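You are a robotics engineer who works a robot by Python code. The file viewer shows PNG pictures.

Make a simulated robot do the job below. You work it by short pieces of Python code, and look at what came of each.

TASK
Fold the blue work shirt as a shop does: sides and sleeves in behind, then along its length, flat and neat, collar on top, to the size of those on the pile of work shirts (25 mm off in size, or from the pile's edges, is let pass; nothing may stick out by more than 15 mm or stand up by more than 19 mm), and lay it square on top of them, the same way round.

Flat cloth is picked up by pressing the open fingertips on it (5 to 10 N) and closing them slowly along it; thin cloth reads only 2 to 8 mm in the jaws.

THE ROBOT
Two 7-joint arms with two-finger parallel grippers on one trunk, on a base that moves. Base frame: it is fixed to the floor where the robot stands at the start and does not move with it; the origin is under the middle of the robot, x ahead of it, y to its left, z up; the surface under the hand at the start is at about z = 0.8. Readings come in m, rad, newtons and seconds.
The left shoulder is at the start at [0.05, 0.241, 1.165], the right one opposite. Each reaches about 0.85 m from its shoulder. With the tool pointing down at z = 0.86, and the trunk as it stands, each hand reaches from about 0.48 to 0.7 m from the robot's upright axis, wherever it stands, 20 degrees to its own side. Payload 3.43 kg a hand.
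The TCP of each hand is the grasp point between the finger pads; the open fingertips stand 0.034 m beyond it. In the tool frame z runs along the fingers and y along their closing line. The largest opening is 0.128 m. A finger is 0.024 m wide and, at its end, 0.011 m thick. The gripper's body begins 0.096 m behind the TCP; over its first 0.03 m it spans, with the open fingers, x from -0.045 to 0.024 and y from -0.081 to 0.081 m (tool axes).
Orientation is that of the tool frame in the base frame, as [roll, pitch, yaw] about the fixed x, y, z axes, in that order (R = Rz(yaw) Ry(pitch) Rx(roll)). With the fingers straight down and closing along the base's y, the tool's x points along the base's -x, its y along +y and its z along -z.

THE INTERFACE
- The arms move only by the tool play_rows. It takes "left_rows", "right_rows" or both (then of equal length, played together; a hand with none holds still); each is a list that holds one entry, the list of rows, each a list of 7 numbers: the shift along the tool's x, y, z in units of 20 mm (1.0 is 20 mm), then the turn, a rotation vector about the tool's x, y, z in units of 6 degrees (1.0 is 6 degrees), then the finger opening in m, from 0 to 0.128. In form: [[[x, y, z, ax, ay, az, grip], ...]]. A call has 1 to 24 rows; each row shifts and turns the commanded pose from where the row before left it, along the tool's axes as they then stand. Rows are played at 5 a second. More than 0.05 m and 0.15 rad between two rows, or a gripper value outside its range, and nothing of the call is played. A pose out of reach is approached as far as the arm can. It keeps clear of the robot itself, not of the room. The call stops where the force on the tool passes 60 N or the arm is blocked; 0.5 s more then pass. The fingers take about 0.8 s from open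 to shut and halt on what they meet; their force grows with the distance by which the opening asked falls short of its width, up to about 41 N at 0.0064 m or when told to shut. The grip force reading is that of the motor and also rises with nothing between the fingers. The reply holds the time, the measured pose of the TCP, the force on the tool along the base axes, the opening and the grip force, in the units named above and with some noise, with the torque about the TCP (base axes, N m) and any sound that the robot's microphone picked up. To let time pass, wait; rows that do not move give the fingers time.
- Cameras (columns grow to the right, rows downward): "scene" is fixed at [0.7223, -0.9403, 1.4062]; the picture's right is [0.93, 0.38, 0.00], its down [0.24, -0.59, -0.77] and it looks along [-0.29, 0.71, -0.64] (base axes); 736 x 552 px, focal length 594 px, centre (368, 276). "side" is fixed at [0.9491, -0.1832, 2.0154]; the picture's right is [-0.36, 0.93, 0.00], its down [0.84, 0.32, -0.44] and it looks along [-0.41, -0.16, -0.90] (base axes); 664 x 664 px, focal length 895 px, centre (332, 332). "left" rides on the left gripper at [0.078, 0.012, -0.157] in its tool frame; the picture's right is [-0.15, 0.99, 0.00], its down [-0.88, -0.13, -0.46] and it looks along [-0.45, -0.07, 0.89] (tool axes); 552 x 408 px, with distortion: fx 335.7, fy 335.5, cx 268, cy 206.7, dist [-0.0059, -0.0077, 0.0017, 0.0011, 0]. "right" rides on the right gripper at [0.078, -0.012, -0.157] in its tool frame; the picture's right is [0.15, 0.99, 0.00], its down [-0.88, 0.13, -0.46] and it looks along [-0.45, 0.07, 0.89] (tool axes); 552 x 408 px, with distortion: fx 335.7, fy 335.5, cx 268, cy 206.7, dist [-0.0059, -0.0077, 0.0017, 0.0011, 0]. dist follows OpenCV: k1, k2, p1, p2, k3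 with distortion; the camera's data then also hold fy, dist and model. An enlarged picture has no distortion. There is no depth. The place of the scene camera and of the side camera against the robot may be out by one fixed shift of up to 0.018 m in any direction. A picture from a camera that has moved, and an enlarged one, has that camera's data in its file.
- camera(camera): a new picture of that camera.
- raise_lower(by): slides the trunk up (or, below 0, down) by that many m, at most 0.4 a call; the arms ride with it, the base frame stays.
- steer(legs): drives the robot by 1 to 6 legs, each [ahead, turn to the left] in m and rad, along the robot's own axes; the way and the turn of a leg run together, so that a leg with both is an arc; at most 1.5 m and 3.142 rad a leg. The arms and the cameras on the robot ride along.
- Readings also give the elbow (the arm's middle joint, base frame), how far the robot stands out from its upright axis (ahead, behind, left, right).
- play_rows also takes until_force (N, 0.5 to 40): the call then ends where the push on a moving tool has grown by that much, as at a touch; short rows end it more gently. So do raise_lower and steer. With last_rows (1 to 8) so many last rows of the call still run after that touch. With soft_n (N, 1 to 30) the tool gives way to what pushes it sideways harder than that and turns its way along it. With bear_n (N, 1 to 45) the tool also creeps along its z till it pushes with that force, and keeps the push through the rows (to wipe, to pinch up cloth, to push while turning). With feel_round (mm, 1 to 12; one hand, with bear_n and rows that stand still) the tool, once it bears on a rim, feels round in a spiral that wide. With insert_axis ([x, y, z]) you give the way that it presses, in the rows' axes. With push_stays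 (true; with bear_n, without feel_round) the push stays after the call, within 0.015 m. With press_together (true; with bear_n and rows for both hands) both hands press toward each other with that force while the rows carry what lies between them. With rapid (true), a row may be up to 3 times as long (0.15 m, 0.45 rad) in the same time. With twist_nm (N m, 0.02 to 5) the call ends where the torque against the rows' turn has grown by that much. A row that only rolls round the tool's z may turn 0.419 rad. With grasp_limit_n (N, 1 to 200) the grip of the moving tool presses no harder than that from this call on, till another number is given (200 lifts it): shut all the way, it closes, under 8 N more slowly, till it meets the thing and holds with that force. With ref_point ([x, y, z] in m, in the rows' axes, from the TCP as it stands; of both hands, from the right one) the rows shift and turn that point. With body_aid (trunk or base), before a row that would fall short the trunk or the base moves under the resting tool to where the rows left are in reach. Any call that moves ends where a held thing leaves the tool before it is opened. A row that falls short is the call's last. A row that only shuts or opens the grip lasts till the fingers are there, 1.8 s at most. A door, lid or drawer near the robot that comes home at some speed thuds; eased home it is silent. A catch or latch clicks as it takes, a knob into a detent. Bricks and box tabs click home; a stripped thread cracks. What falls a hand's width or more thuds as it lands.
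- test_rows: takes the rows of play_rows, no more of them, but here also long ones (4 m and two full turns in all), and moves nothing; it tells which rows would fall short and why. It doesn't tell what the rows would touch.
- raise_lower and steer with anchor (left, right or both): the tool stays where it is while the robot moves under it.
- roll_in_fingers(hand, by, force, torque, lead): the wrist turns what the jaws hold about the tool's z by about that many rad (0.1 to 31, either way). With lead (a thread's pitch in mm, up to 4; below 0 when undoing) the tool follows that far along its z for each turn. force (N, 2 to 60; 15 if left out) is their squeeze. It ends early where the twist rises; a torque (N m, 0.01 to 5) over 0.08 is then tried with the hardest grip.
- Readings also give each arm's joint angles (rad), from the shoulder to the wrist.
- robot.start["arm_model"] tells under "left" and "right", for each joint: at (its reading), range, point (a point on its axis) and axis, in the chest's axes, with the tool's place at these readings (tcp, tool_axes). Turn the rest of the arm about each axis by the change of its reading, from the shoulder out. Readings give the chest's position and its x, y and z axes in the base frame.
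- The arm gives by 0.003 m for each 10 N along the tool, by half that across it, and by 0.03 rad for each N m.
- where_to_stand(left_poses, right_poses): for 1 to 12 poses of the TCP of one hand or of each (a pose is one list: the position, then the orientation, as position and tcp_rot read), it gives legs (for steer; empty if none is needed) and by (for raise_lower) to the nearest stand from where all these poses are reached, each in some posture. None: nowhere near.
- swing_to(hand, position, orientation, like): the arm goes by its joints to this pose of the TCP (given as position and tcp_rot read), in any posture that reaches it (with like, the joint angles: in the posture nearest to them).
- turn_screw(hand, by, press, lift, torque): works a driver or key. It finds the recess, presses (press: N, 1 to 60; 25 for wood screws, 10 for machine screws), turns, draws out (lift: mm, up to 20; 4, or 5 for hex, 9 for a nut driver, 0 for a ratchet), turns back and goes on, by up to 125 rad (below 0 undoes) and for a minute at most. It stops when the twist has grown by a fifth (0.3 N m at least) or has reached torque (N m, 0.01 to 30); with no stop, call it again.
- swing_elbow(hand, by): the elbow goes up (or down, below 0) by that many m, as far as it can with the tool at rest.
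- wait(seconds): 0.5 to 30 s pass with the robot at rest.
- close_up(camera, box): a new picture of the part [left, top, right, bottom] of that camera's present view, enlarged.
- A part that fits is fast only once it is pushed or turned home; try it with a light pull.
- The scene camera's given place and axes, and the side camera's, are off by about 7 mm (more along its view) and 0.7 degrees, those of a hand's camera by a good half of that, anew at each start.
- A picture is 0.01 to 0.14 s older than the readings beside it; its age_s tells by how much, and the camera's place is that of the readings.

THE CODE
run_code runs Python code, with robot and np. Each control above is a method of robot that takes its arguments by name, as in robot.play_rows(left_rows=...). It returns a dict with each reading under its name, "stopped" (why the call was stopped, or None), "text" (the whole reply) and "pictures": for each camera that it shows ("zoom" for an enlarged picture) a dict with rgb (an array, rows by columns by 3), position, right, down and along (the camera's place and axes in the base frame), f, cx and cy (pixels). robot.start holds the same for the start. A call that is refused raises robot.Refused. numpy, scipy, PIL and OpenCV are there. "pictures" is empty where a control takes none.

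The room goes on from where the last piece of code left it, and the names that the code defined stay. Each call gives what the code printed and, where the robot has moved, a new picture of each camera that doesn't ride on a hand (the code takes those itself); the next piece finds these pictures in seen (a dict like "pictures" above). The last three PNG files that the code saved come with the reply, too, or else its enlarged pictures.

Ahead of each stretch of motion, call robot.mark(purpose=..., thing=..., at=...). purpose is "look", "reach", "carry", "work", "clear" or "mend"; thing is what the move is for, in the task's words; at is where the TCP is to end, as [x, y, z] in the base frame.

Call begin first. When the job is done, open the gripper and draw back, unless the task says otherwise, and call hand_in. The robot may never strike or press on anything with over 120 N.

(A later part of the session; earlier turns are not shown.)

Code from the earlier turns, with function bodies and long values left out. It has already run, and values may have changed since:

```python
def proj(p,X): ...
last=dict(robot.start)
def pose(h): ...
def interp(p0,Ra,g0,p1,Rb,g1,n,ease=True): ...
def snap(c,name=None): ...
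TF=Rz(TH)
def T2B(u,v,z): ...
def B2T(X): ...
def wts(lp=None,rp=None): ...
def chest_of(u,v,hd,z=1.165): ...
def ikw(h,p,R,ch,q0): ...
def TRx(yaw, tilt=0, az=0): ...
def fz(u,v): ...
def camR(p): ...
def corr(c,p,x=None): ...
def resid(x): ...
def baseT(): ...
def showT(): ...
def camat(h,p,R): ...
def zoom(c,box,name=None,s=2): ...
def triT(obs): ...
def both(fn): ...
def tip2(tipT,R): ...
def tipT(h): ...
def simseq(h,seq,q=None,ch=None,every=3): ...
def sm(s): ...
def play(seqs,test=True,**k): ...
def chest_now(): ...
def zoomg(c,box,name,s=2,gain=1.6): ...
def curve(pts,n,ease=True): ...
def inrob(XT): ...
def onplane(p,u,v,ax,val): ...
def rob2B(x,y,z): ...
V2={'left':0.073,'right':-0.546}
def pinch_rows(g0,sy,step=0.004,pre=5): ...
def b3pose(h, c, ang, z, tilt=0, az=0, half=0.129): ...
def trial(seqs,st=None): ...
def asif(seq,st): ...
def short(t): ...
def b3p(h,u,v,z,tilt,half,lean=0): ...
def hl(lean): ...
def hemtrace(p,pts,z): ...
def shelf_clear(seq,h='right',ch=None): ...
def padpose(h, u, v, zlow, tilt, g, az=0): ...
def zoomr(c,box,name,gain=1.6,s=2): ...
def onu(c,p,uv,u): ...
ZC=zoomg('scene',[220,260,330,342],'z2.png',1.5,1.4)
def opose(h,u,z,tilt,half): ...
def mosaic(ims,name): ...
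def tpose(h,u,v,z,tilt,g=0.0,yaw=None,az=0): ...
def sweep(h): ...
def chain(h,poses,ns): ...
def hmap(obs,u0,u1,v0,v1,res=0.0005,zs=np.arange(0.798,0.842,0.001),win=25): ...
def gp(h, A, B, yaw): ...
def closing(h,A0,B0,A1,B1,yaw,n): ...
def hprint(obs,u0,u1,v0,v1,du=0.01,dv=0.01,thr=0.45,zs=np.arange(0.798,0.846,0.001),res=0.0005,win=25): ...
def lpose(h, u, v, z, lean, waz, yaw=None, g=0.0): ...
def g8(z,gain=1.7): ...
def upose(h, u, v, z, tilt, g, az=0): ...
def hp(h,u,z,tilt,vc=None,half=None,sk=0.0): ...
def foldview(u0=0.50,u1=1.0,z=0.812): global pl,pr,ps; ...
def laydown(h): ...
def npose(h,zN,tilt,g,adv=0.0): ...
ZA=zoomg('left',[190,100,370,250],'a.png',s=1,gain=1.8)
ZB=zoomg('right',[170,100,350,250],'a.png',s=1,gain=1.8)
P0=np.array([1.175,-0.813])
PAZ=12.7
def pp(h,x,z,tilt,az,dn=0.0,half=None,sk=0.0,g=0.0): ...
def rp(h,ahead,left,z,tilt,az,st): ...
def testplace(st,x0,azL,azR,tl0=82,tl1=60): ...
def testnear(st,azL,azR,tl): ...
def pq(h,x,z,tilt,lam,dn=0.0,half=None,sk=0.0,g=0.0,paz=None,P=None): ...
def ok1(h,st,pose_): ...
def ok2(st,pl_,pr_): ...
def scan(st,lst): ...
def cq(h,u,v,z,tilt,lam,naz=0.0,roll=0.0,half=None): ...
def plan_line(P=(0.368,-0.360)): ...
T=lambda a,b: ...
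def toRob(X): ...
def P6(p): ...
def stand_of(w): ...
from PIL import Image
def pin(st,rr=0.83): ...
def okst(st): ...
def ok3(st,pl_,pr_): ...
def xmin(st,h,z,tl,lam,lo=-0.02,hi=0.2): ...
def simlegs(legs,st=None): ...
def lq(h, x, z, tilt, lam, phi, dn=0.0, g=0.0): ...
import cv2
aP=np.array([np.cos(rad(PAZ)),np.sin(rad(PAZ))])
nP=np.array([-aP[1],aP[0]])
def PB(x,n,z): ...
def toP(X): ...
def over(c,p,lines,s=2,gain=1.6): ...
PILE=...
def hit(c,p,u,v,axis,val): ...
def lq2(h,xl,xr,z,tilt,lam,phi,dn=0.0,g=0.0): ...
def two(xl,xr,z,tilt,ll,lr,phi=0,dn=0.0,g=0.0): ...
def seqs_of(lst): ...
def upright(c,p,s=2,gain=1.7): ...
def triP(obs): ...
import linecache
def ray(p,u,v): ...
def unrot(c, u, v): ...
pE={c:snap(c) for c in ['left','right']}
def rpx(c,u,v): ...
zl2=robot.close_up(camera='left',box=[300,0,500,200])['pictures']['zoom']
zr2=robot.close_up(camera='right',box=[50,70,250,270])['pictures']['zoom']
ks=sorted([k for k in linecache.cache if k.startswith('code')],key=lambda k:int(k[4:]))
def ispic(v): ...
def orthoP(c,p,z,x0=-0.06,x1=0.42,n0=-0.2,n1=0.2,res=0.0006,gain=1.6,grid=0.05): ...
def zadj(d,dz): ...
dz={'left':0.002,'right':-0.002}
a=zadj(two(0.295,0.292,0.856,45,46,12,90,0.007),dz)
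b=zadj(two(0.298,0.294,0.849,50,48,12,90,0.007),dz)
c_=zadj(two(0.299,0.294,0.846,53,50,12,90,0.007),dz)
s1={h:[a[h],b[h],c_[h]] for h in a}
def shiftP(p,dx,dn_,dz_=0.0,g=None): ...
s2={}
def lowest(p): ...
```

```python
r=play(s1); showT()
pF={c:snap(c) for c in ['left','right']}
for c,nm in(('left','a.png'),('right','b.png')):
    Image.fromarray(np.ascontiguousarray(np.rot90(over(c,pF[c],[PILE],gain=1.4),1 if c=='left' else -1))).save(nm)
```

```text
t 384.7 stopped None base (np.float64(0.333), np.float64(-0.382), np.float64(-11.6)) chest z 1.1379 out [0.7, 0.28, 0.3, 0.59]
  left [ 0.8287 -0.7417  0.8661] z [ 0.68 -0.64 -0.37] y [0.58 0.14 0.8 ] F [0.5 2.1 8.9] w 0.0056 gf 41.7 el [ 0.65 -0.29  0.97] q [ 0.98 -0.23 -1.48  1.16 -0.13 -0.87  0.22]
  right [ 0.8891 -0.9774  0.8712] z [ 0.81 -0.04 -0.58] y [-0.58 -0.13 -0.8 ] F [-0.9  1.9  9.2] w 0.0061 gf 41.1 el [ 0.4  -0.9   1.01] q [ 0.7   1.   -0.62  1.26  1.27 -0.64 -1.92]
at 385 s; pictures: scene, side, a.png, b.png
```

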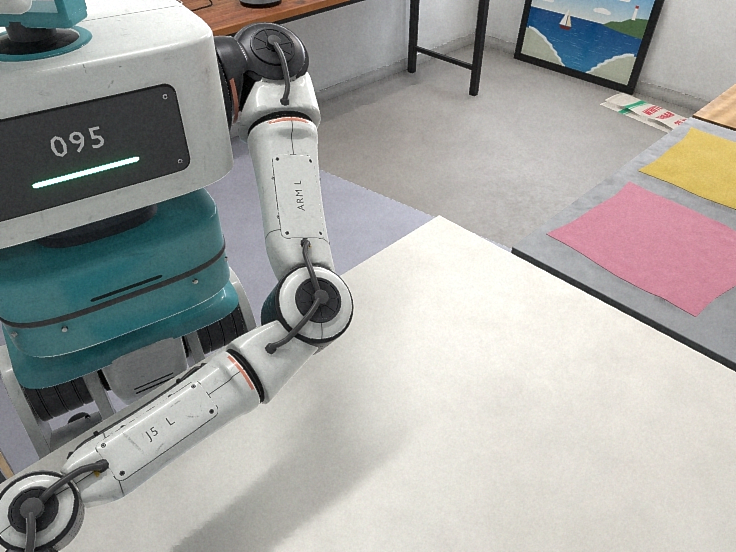

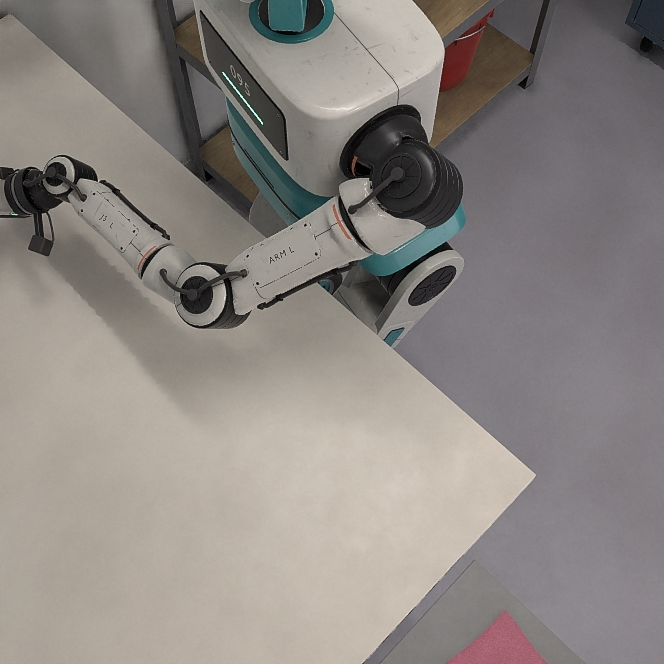

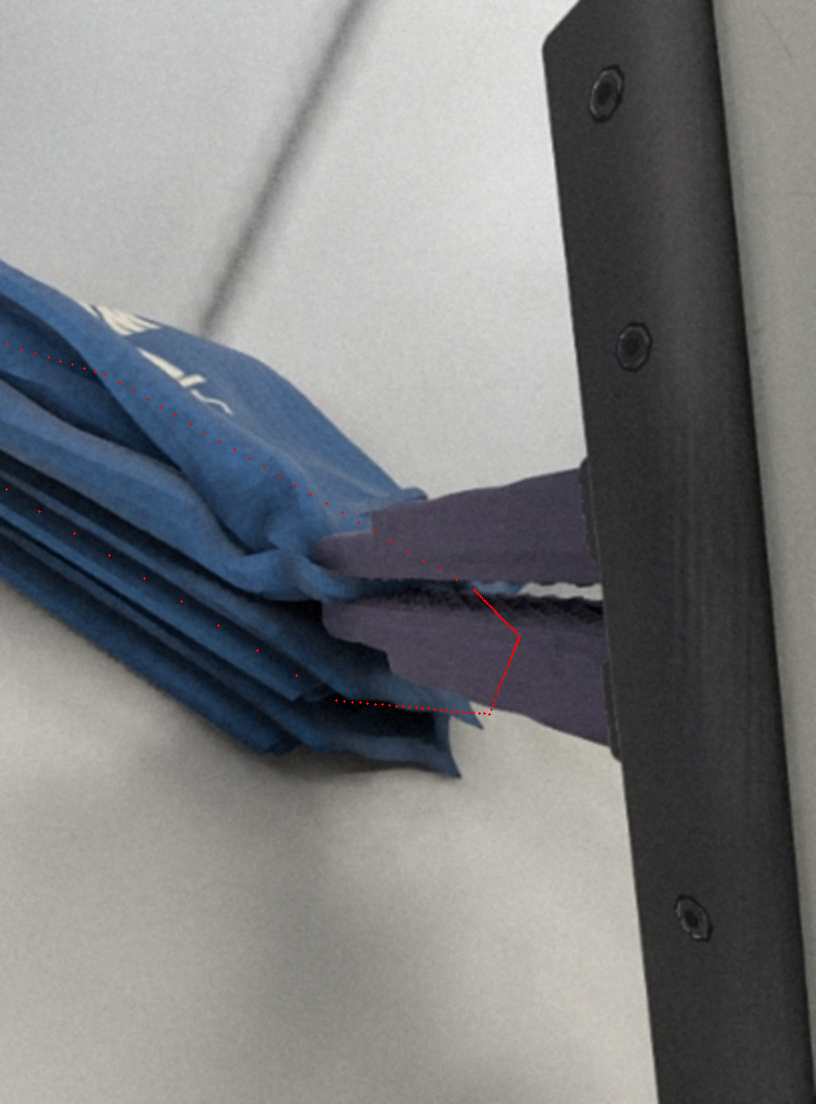

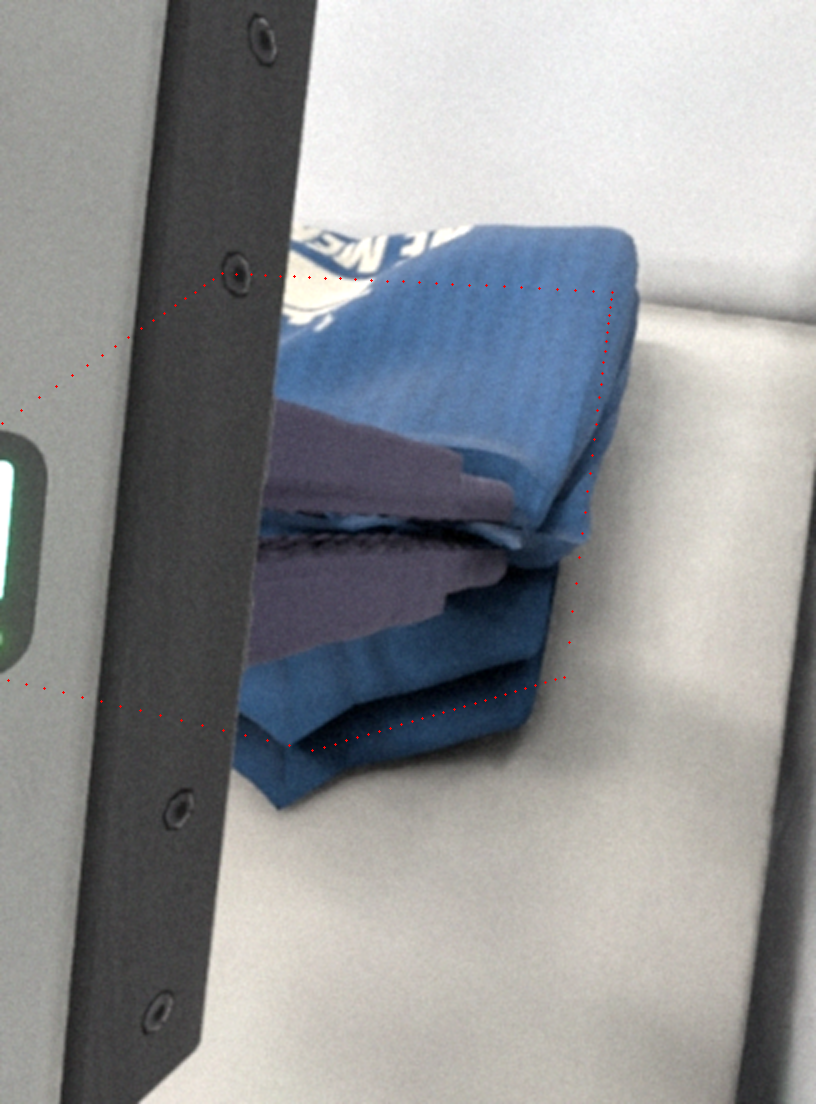

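```python
s2={}
for h in a:
    D=(0.052,0.042) if h=='left' else (0.068,-0.008)
    e0=shiftP(c_[h],0,0,0.006,0.0); e=shiftP(c_[h],0,0,0.0105,0.02)
    s2[h]=[shiftP(c_[h],0,0,0.007,0.016),e,e]+[shiftP(e,D[0]*f,D[1]*f,dz_) for f,dz_ in[(0.15,0),(0.35,0),(0.58,0),(0.8,0.0),(1.0,0.002)]]
robot.mark(purpose='clear',thing='folded blue work shirt',at=s2['right'][-1][0].tolist())
r=play(s2); showT()
pG={c:snap(c) for c in ['left','right']}
for c,nm in(('left','a.png'),('right','b.png')):
    Image.fromarray(np.ascontiguousarray(np.rot90(over(c,pG[c],[PILE],gain=1.4),1 if c=='left' else -1))).save(nm)
```

```text
t 388.3 stopped None base (np.float64(0.333), np.float64(-0.382), np.float64(-11.6)) chest z 1.1378 out [0.65, 0.28, 0.3, 0.62]
  left [ 0.7695 -0.7134  0.8695] z [ 0.66 -0.64 -0.4 ] y [0.6  0.13 0.79] F [-0.9  1.3  1.2] w 0.0196 gf 0.1 el [ 0.65 -0.27  0.95] q [ 0.92 -0.14 -1.5   1.46 -0.15 -1.08  0.2 ]
  right [ 0.8269 -0.9992  0.8739] z [ 0.81 -0.03 -0.59] y [-0.59 -0.13 -0.8 ] F [4.3 3.  6.4] w 0.0193 gf 0.0 el [ 0.34 -0.92  1.04] q [ 0.49  1.21 -0.55  1.41  1.45 -0.56 -1.95]
at 388 s; pictures: scene, side, a.png, b.png
```

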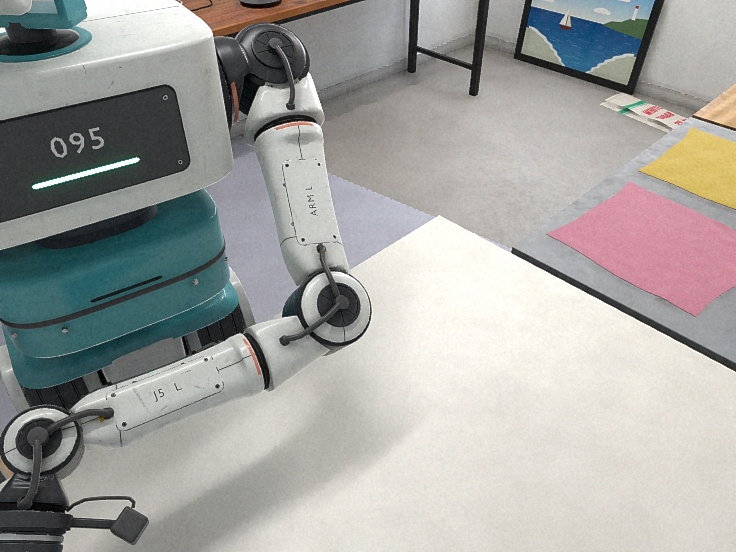

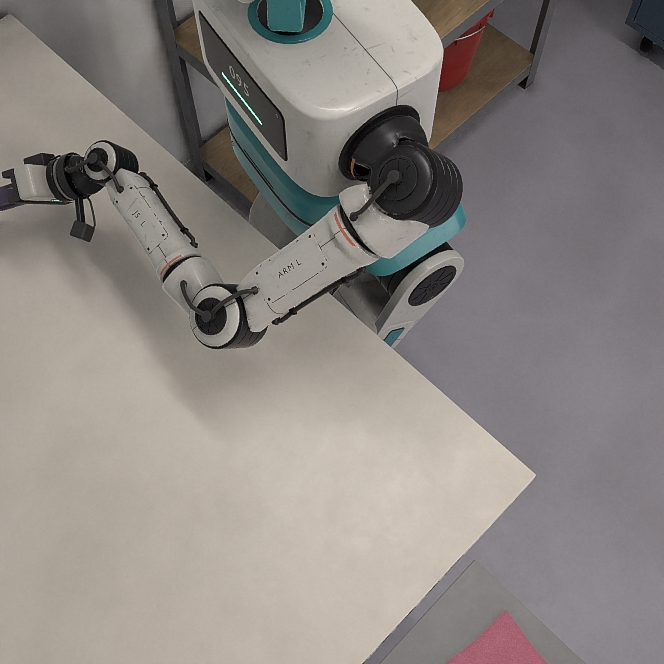

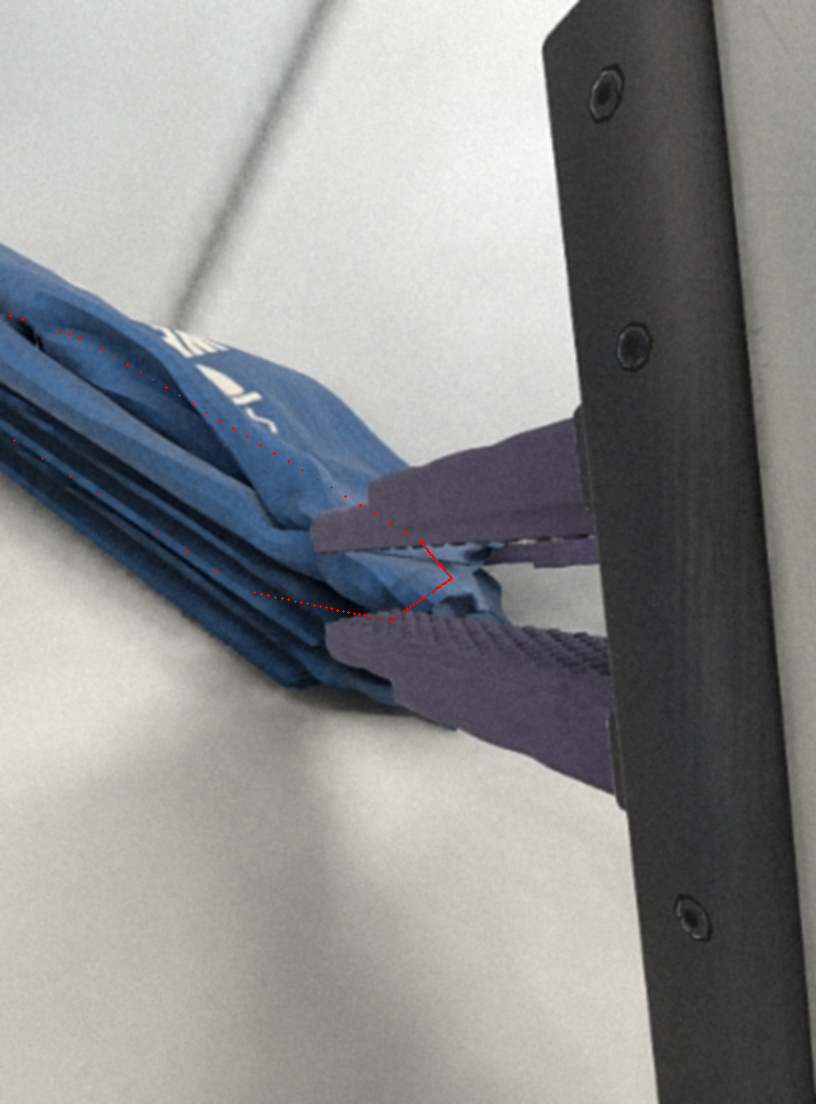

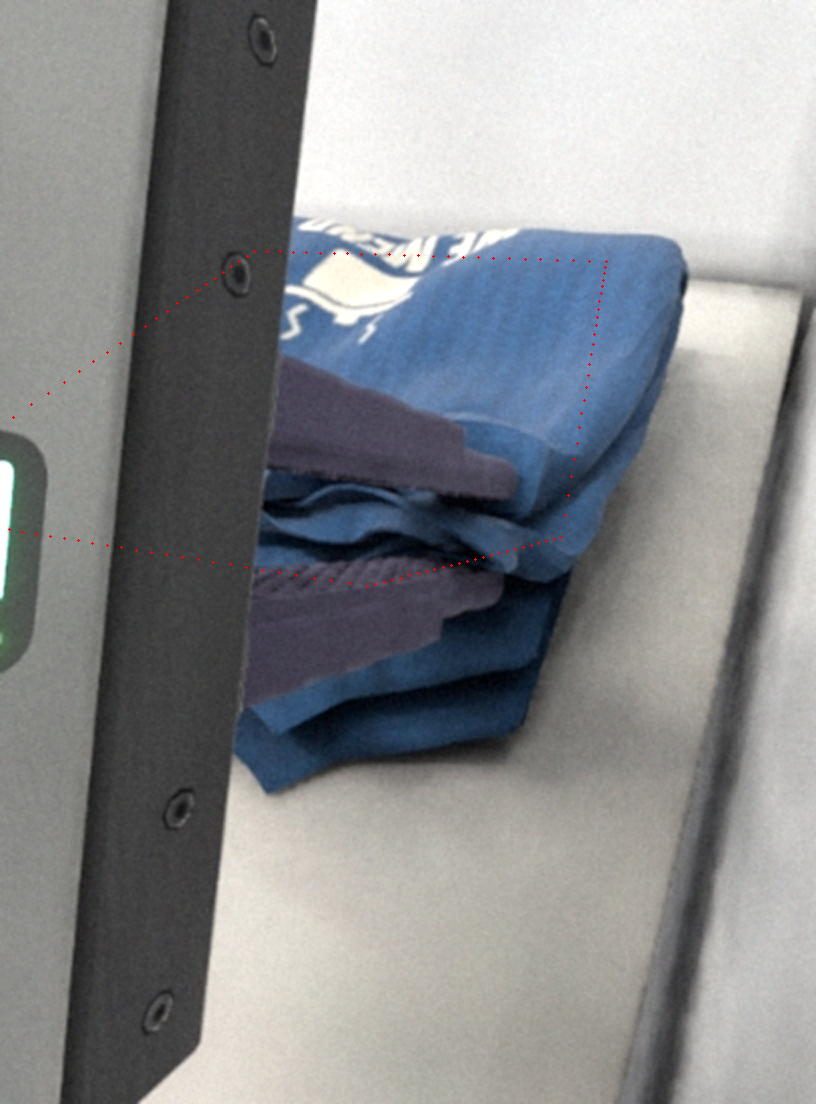

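```python
def hh(P,c,u,v,z): return hit(c,P[c],*unrot(c,u,v),2,z)[:2]
for nm,P,f in[('before',pF,[('right',289,744,0.821),('right',533,657,0.822),('right',279,809,0.801),('right',526,722,0.803),('left',265,753,0.803),('left',460,777,0.801),('left',298,702,0.818)]),
              ('after',pG,[('right',277,733,0.821),('right',531,660,0.822),('right',271,792,0.801),('right',521,728,0.803),('left',287,687,0.803),('left',455,730,0.801),('left',312,646,0.818)])]:
    print(nm,[hh(P,*q).tolist() for q in f])
mosaic([orthoP('left',pF['left'],0.803,x0=0.1,x1=0.5),orthoP('left',pG['left'],0.803,x0=0.1,x1=0.5)],'a.png')
mosaic([orthoP('right',pF['right'],0.803,x0=0.1,x1=0.5,n0=-0.25,n1=0.1),orthoP('right',pG['right'],0.803,x0=0.1,x1=0.5,n0=-0.25,n1=0.1)],'b.png')
for h in V2: print(h,toP(pose(h)[0]+0.034*pose(h)[1][:,2]).round(4),lowest((*pose(h),0.0195)))
```

```text
before [[0.357, -0.069], [0.312, -0.129], [0.366, -0.067], [0.321, -0.13], [0.31, 0.142], [0.363, 0.079], [0.31, 0.135]]
after [[0.418, -0.07], [0.376, -0.136], [0.426, -0.068], [0.388, -0.135], [0.348, 0.136], [0.408, 0.078], [0.347, 0.129]]
left [0.3565 0.1603 0.856 ] (array([0.457, 0.276, 0.832]), array([0.362, 0.168, 0.834]))
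right [ 0.354  -0.1123  0.8539] (array([ 0.496, -0.04 ,  0.86 ]), array([ 0.364, -0.1  ,  0.836]))
at 388 s; pictures: a.png, b.png
```

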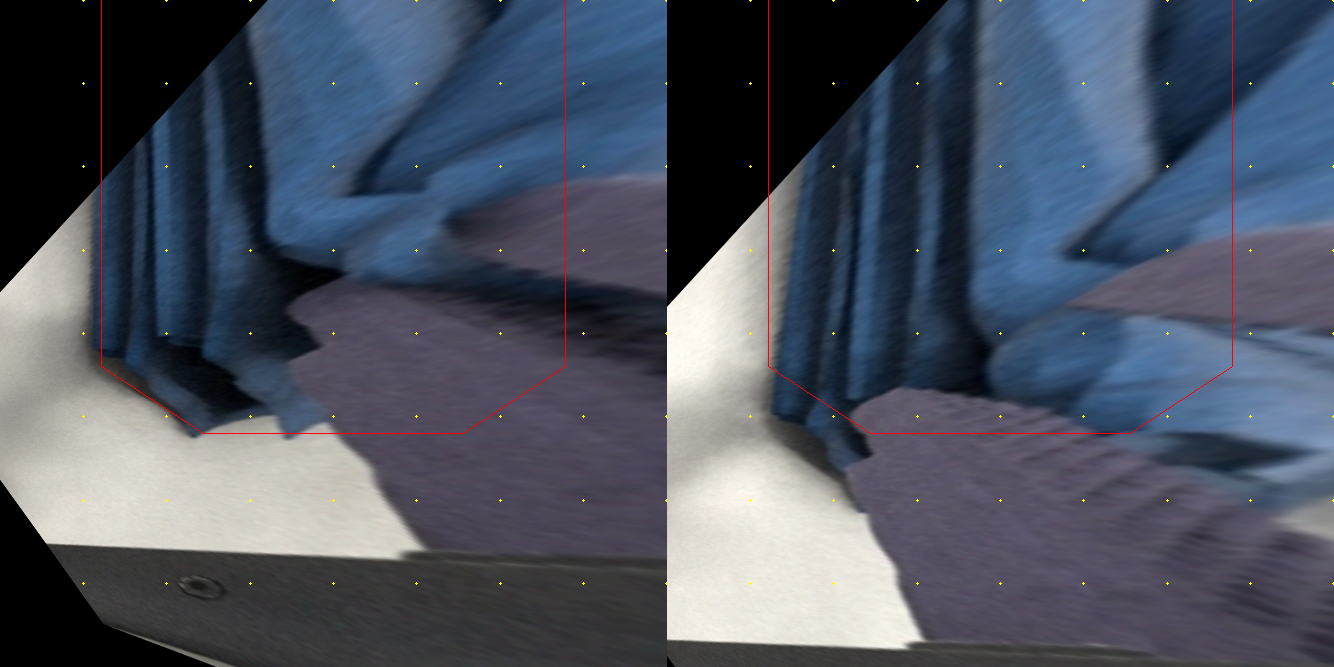

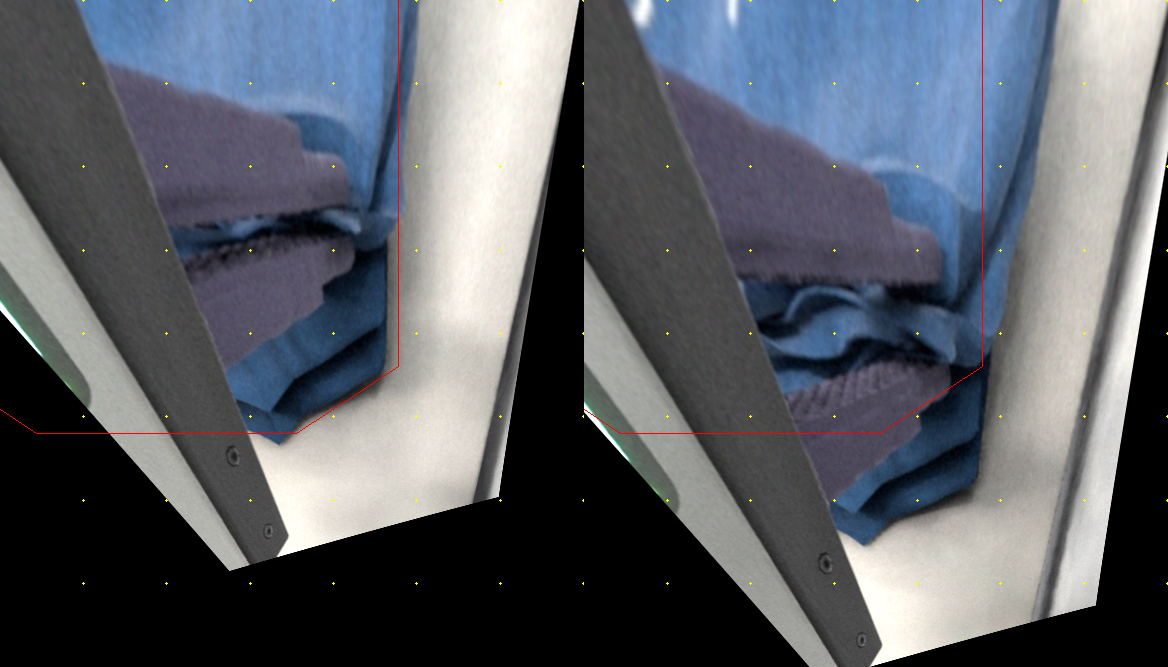

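```python
pR=(*pose('right'),0.02); pL=(*pose('left'),0.02)
e=shiftP(pR,0,0,0.0115)
sR=[e,e]+[shiftP(e,0.07*f,0.012*f,0.004*f) for f in(0.15,0.4,0.7,1.0)]
sL=[shiftP(pL,0.002,0.002,0.002),shiftP(pL,0.006,0.006,0.004)]+[shiftP(pL,0.006+0.03*f,0.006+0.035*f,0.004+0.02*f) for f in(0.2,0.45,0.75,1.0)]
print(short(trial({'left':sL,'right':sR})),shelf_clear(sR))
robot.mark(purpose='clear',thing='folded blue work shirt',at=sR[-1][0].tolist())
r=play({'left':sL[:2],'right':sR[:2]}); showT()
if last['right_force'][2]<3.5:
    r=play({'left':sL[2:],'right':[shiftP((*pose('right'),0.02),0.07*f,0.012*f,0.004*f) for f in(0.15,0.4,0.7,1.0)]}); showT()
pH={c:snap(c) for c in ['left','right']}
for c,nm in(('left','a.png'),('right','b.png')):
    Image.fromarray(np.ascontiguousarray(np.rot90(over(c,pH[c],[],gain=1.4),1 if c=='left' else -1))).save(nm)
```

```text
every row is in reach (np.float64(0.124), array([ 0.29, -0.94,  1.13]))
t 389.7 stopped None base (np.float64(0.333), np.float64(-0.382), np.float64(-11.6)) chest z 1.1377 out [0.65, 0.28, 0.3, 0.62]
  left [ 0.7612 -0.7102  0.8738] z [ 0.66 -0.64 -0.4 ] y [0.6  0.12 0.79] F [-0.7  1.1  1.8] w 0.0196 gf 0.1 el [ 0.66 -0.26  0.96] q [ 0.92 -0.13 -1.52  1.5  -0.14 -1.11  0.21]
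  right [ 0.8238 -1.0002  0.8787] z [ 0.8  -0.04 -0.59] y [-0.59 -0.13 -0.79] F [-0.1  3.2 -0.4] w 0.0202 gf 0.1 el [ 0.34 -0.92  1.05] q [ 0.49  1.23 -0.55  1.43  1.43 -0.58 -1.92]
t 390.9 stopped None base (np.float64(0.333), np.float64(-0.382), np.float64(-11.6)) chest z 1.1377 out [0.58, 0.28, 0.3, 0.64]
  left [ 0.7257 -0.6797  0.8929] z [ 0.66 -0.64 -0.4 ] y [0.6  0.12 0.79] F [-1.9  0.1  1.9] w 0.0196 gf 0.1 el [ 0.66 -0.25  0.95] q [ 0.9  -0.07 -1.52  1.72 -0.16 -1.27  0.19]
  right [ 0.7515 -1.0044  0.8841] z [ 0.8  -0.06 -0.6 ] y [-0.6  -0.15 -0.78] F [ 5.7 11.1 -1.8] w 0.0202 gf 0.0 el [ 0.29 -0.94  1.13] q [ 0.15  1.58 -0.52  1.65  1.71 -0.28 -1.94]
at 391 s; pictures: scene, side, a.png, b.png
```

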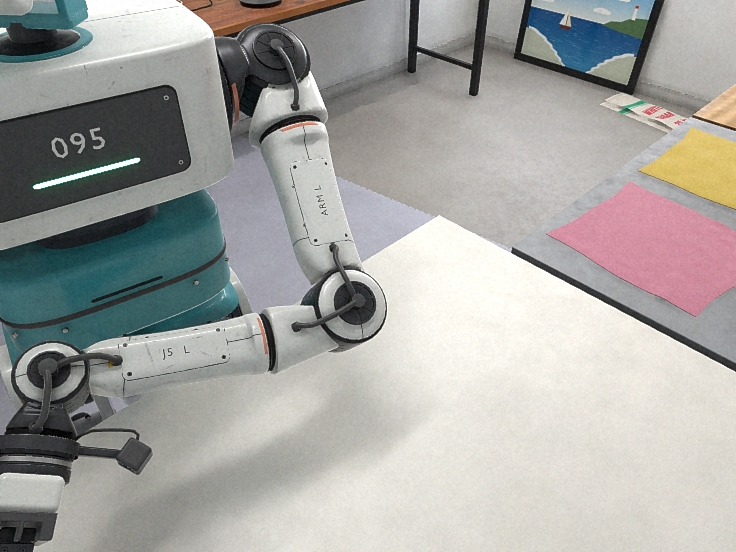

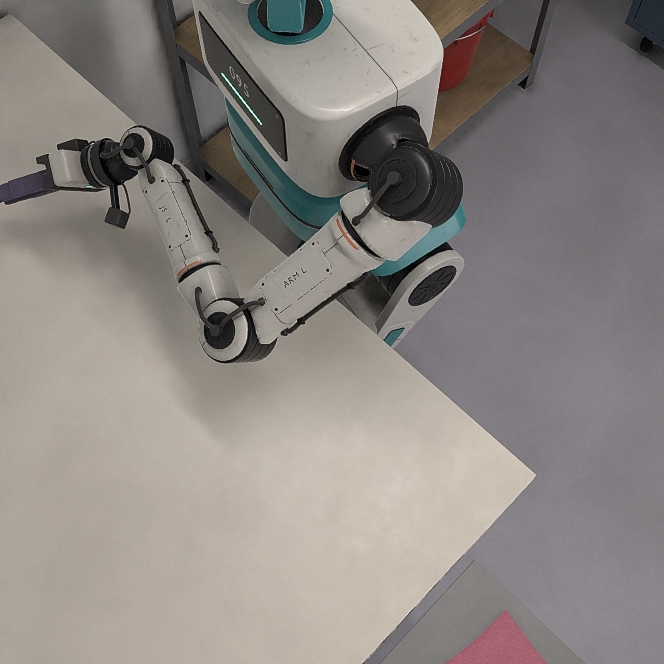

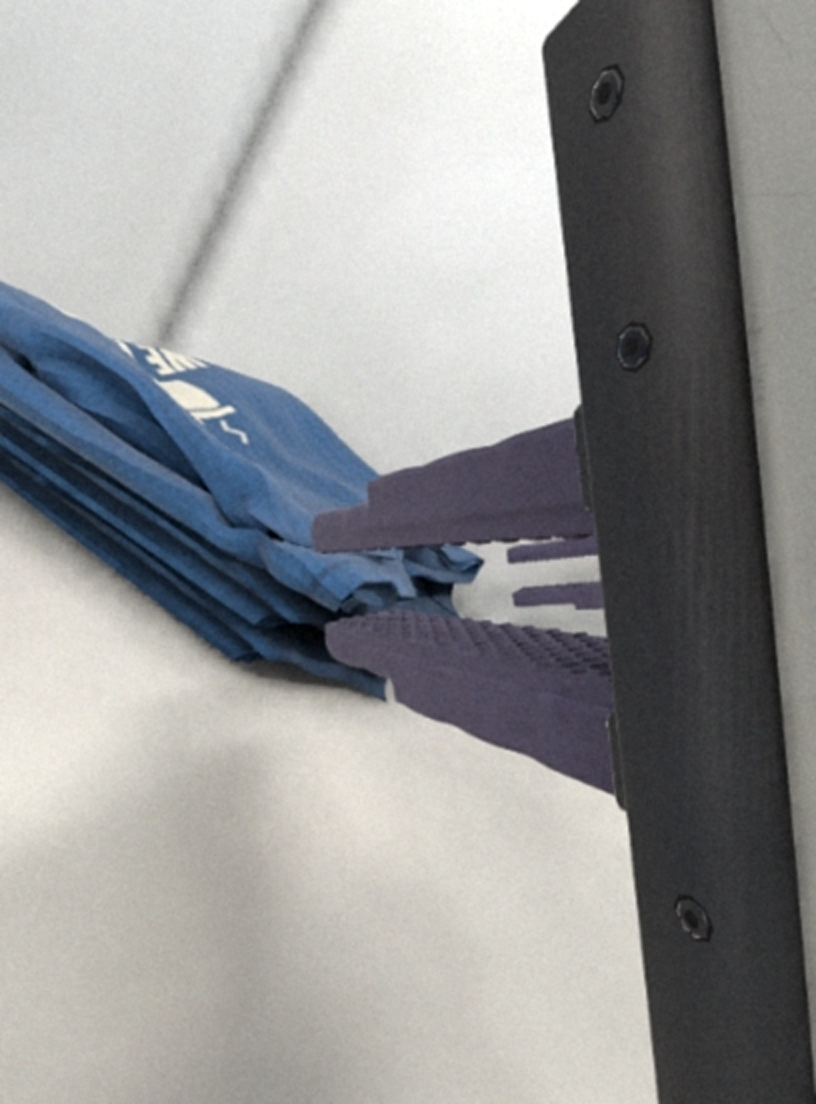

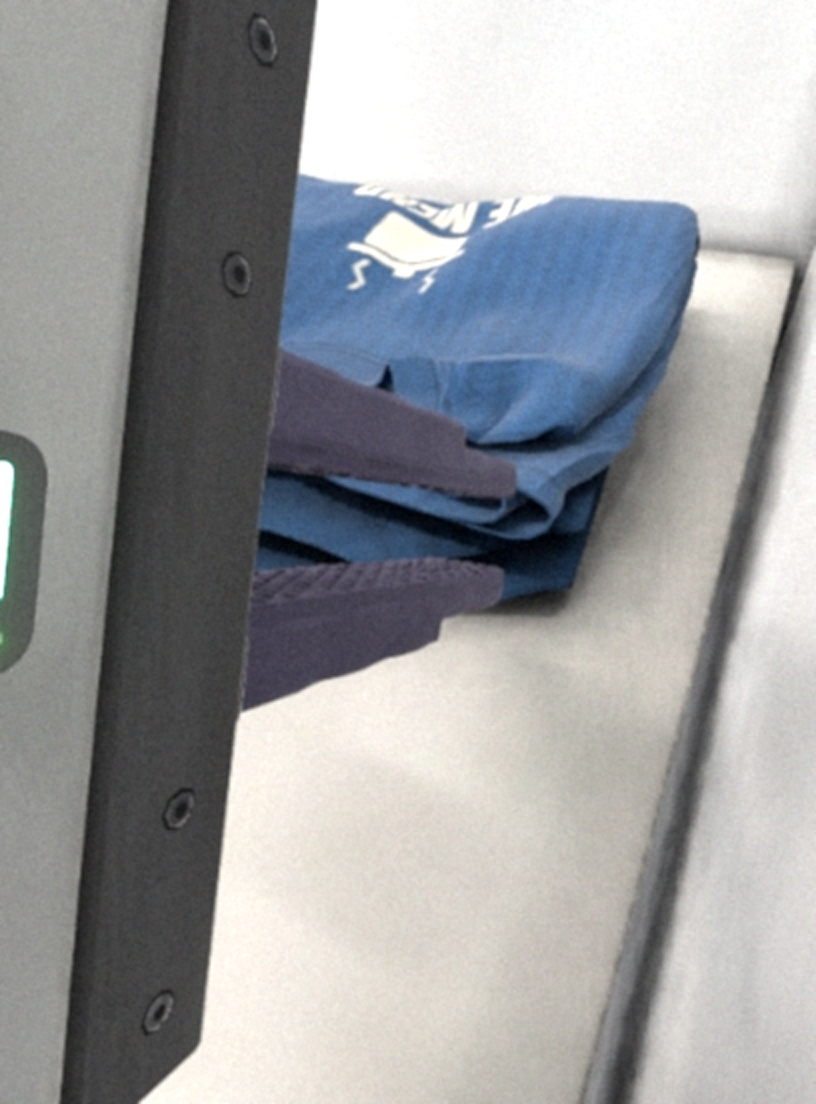

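```python
print(B2T(pH['right']['position']).round(3), last['right_wrist_torque'])
pR=(*pose('right'),0.02)
e=shiftP(pR,0.002,0.018,0.012)
tR=pq('right',0.36,1.02,33,20,dn=-0.045,half=0,g=0.02)
tL=pq('left',0.36,1.0,40,52,dn=0.25,half=0,g=0.02)
sR=[e]+interp(*e,*tR,9); sL=chain('left',[tL],[10])
print(short(trial({'left':sL,'right':sR})),shelf_clear(sR))
robot.mark(purpose='look',thing='folded blue work shirt on the pile',at=tR[0].tolist())
r=play({'left':sL,'right':sR}); showT()
pI={c:snap(c) for c in ['left','right']}
for c,nm in(('left','a.png'),('right','b.png')):
    Image.fromarray(np.ascontiguousarray(np.rot90(over(c,pI[c],[],gain=1.4),1 if c=='left' else -1))).save(nm)
```

```text
[ 0.637 -1.072  0.999] [-0.74, 0.77, -0.73]
every row is in reach (np.float64(0.121), array([ 0.43, -0.91,  1.06]))
t 394.0 stopped None base (np.float64(0.333), np.float64(-0.382), np.float64(-11.6)) chest z 1.1375 out [0.62, 0.28, 0.31, 0.57]
  left [ 0.7497 -0.6258  1.0157] z [ 0.56 -0.68 -0.47] y [0.75 0.17 0.64] F [-3.1  0.7  0.4] w 0.0196 gf 0.1 el [ 0.69 -0.21  0.99] q [ 1.05  0.06 -1.18  2.    0.3  -1.42  0.07]
  right [ 0.8139 -0.9337  1.0511] z [ 0.58 -0.19 -0.79] y [-0.81 -0.18 -0.56] F [ 0.8 -1.1  0.7] w 0.0202 gf 0.1 el [ 0.43 -0.92  1.07] q [ 1.04  1.03 -0.49  1.65  1.01 -1.59 -1.6 ]
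at 394 s; pictures: scene, side, a.png, b.png
```

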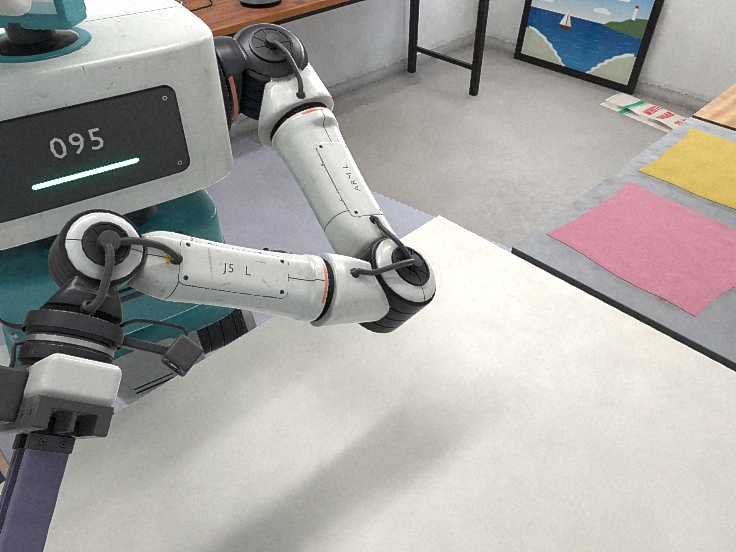

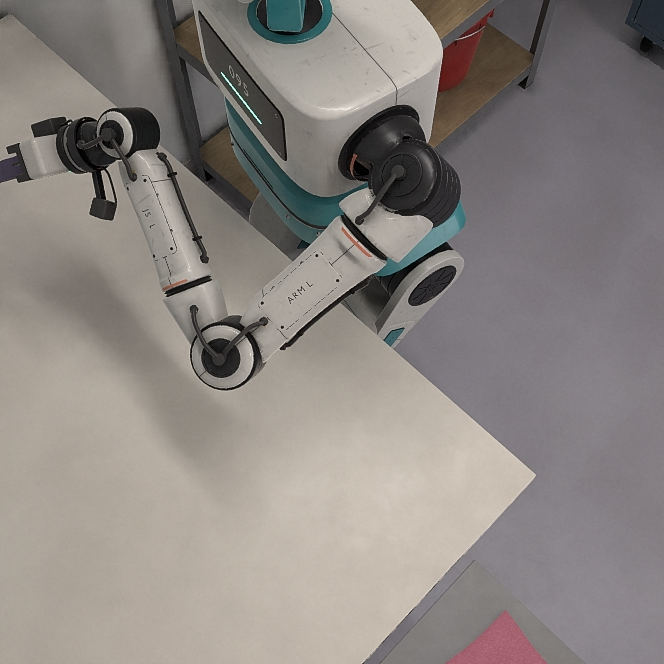

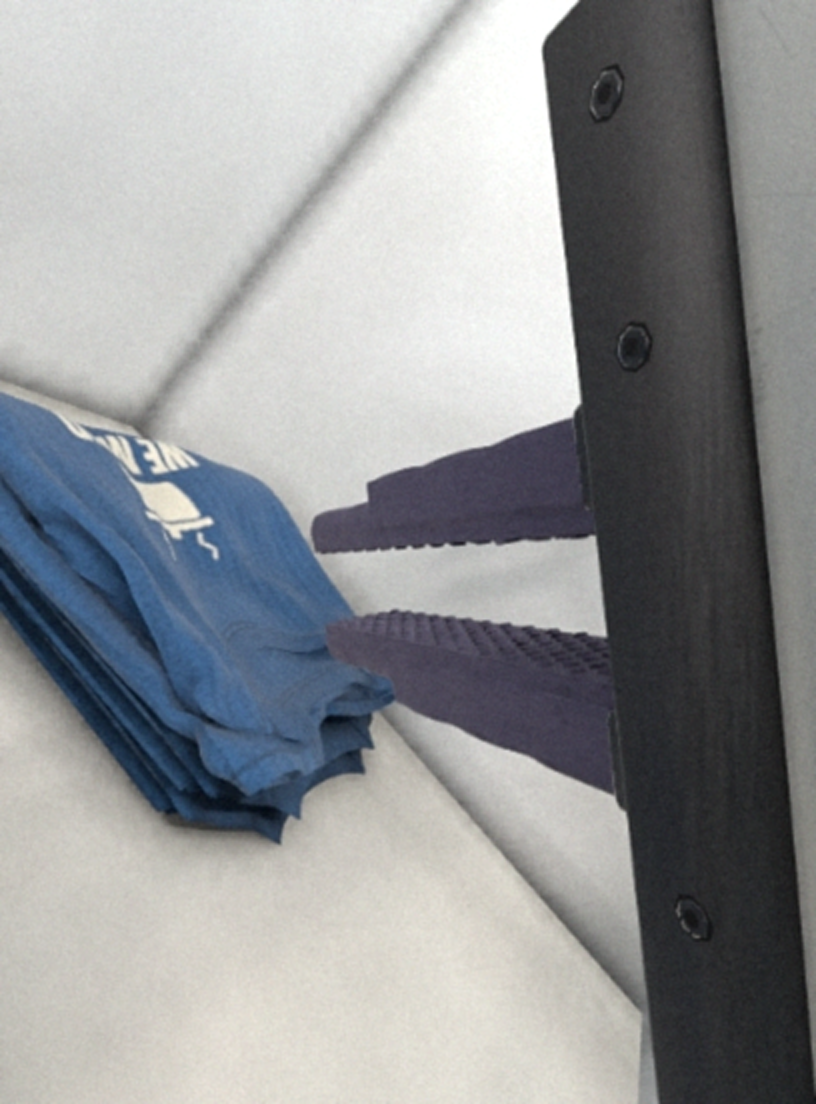

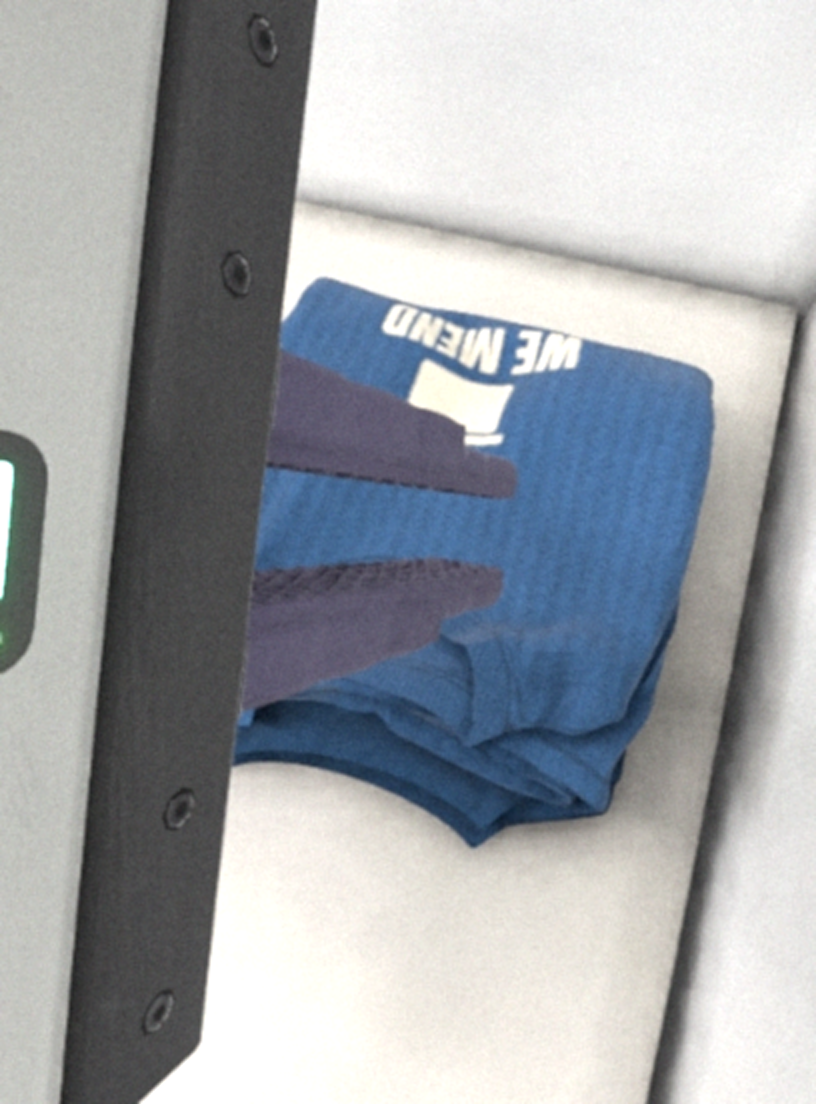

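```python
zI={'right':robot.close_up(camera='right',box=[120,35,440,300])['pictures']['zoom'],'left':robot.close_up(camera='left',box=[110,0,390,215])['pictures']['zoom']}
tR=pq('right',0.29,1.04,24,22,dn=0.0,half=0,g=0.128)
tL=pq('left',0.27,1.03,30,46,dn=0.22,half=0,g=0.128)
s={'right':chain('right',[tR],[6]),'left':chain('left',[tL],[6])}
t=trial(s); print(short(t))
if t.startswith('every'):
    r=play(s); showT()
    pJ={c:snap(c) for c in ['left','right']}
    for c,nm in(('left','a.png'),('right','b.png')):
        Image.fromarray(np.ascontiguousarray(np.rot90(over(c,pJ[c],[],gain=1.4),1 if c=='left' else -1))).save(nm)
```

```text
every row is in reach
t 395.7 stopped None base (np.float64(0.333), np.float64(-0.382), np.float64(-11.6)) chest z 1.1375 out [0.71, 0.28, 0.3, 0.5]
  left [ 0.8453 -0.6372  1.051 ] z [ 0.49 -0.63 -0.6 ] y [0.85 0.19 0.5 ] F [-2.4  2.  -0.6] w 0.1276 gf 0.3 el [ 0.71 -0.23  1.04] q [ 1.21 -0.   -0.97  1.61  0.63 -1.37 -0.11]
  right [ 0.8769 -0.8674  1.0682] z [ 0.45 -0.28 -0.85] y [-0.89 -0.2  -0.4 ] F [ 0.7 -0.9  0.4] w 0.1276 gf 0.1 el [ 0.53 -0.86  1.1 ] q [ 1.34  0.7  -0.73  1.41  0.79 -1.81 -1.58]
at 396 s; pictures: scene, side, a.png, b.png
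```

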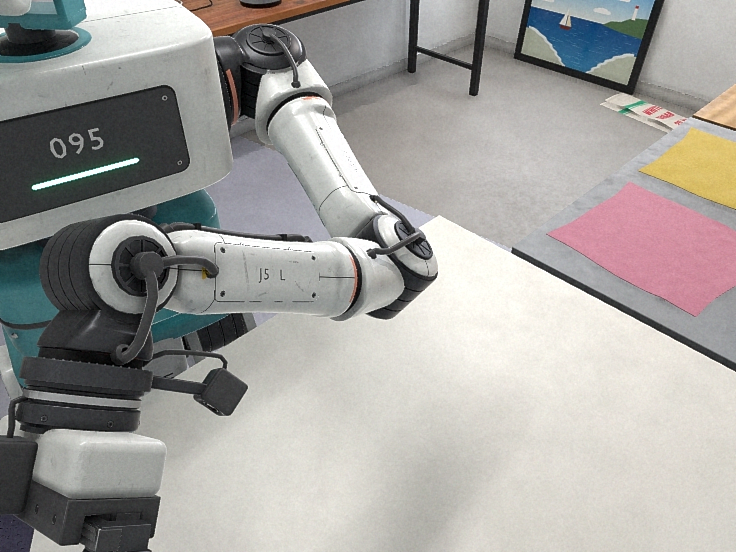

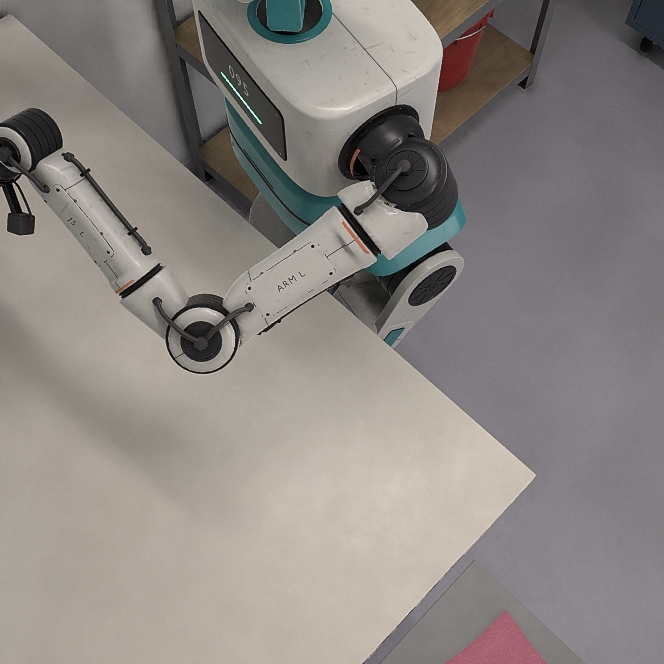

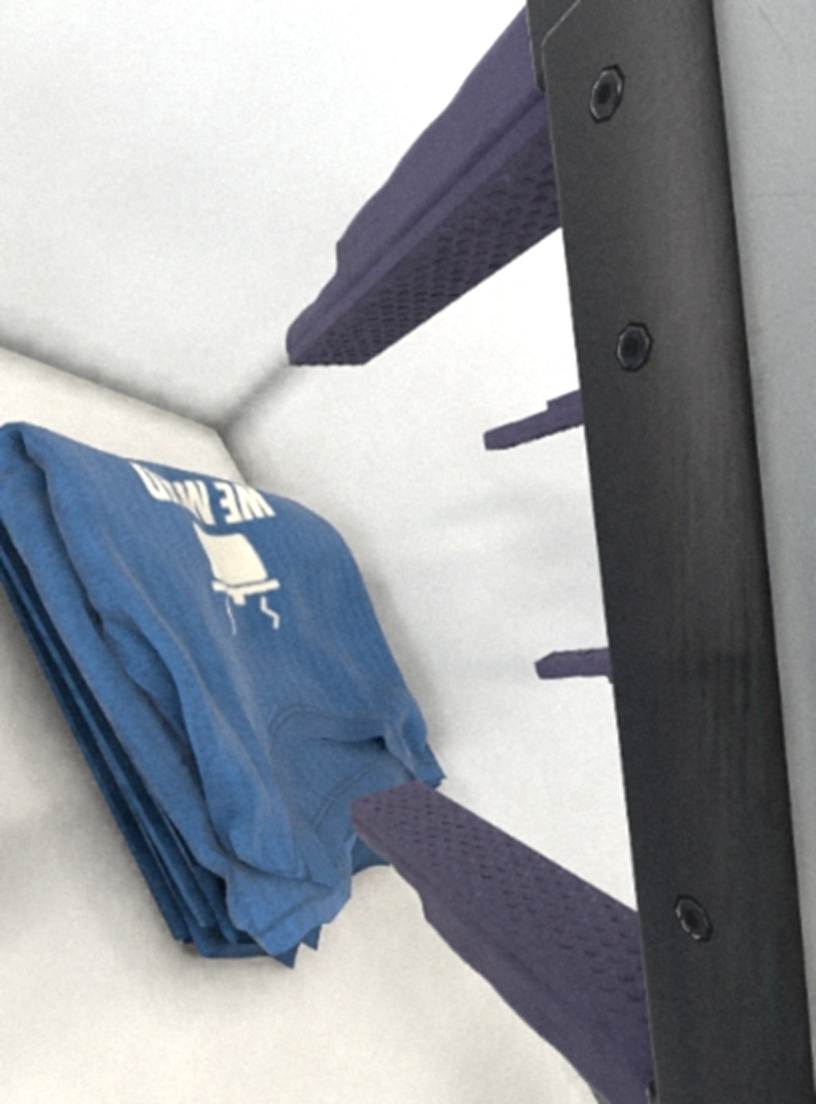

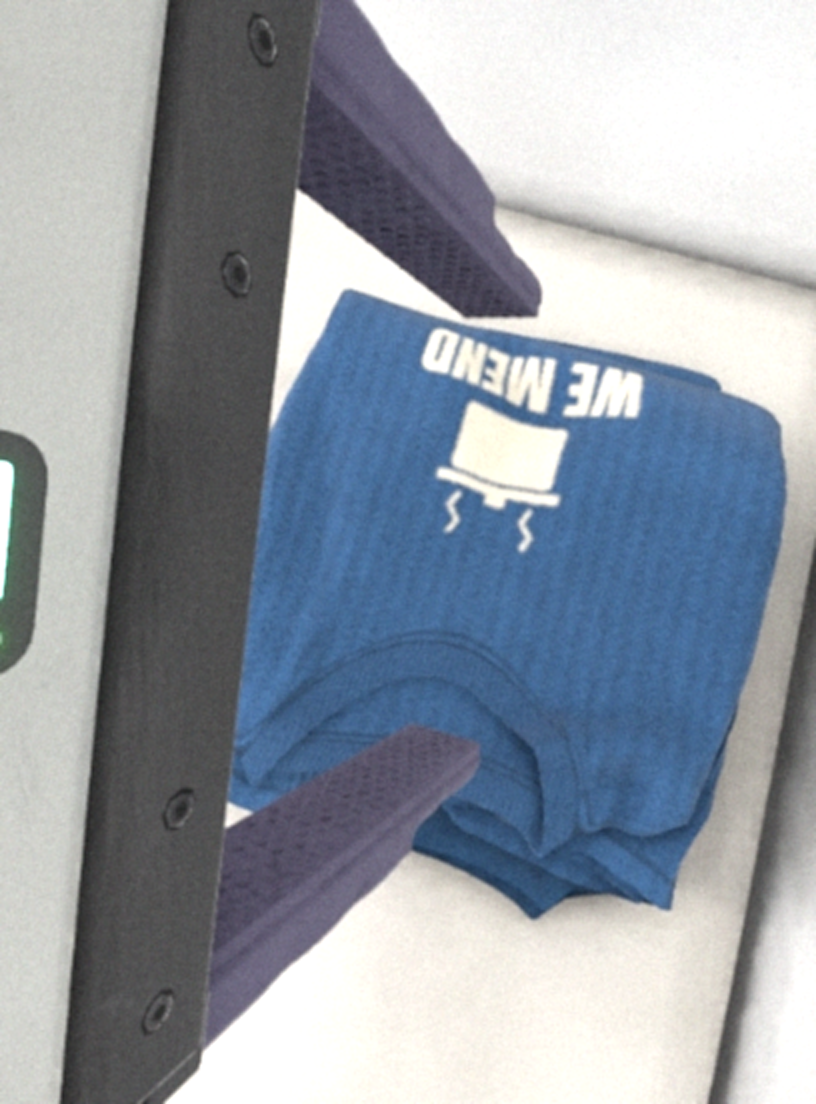

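```python
zJ={'right':robot.close_up(camera='right',box=[130,5,480,305])['pictures']['zoom'],'left':robot.close_up(camera='left',box=[55,0,355,230])['pictures']['zoom']}
def up2(c,z,s=2,gain=1.5):
    im=Image.fromarray(np.ascontiguousarray(np.rot90(np.clip(z['rgb']*gain,0,255).astype(np.uint8),1 if c=='left' else -1)))
    return im.resize((int(im.width*s),int(im.height*s)),Image.BICUBIC)
def unr(c,z,u,v,s=2):
    H,W=z['rgb'].shape[:2]; u=(u+.5)/s-.5; v=(v+.5)/s-.5
    return (W-1-v,u) if c=='left' else (v,H-1-u)
up2('left',zJ['left']).save('a.png'); up2('right',zJ['right']).save('b.png'); up2('right',zI['right']).save('c.png')
P0o,PAZo=P0.copy(),PAZ
```

```text
at 396 s; pictures: a.png, b.png, c.png
```

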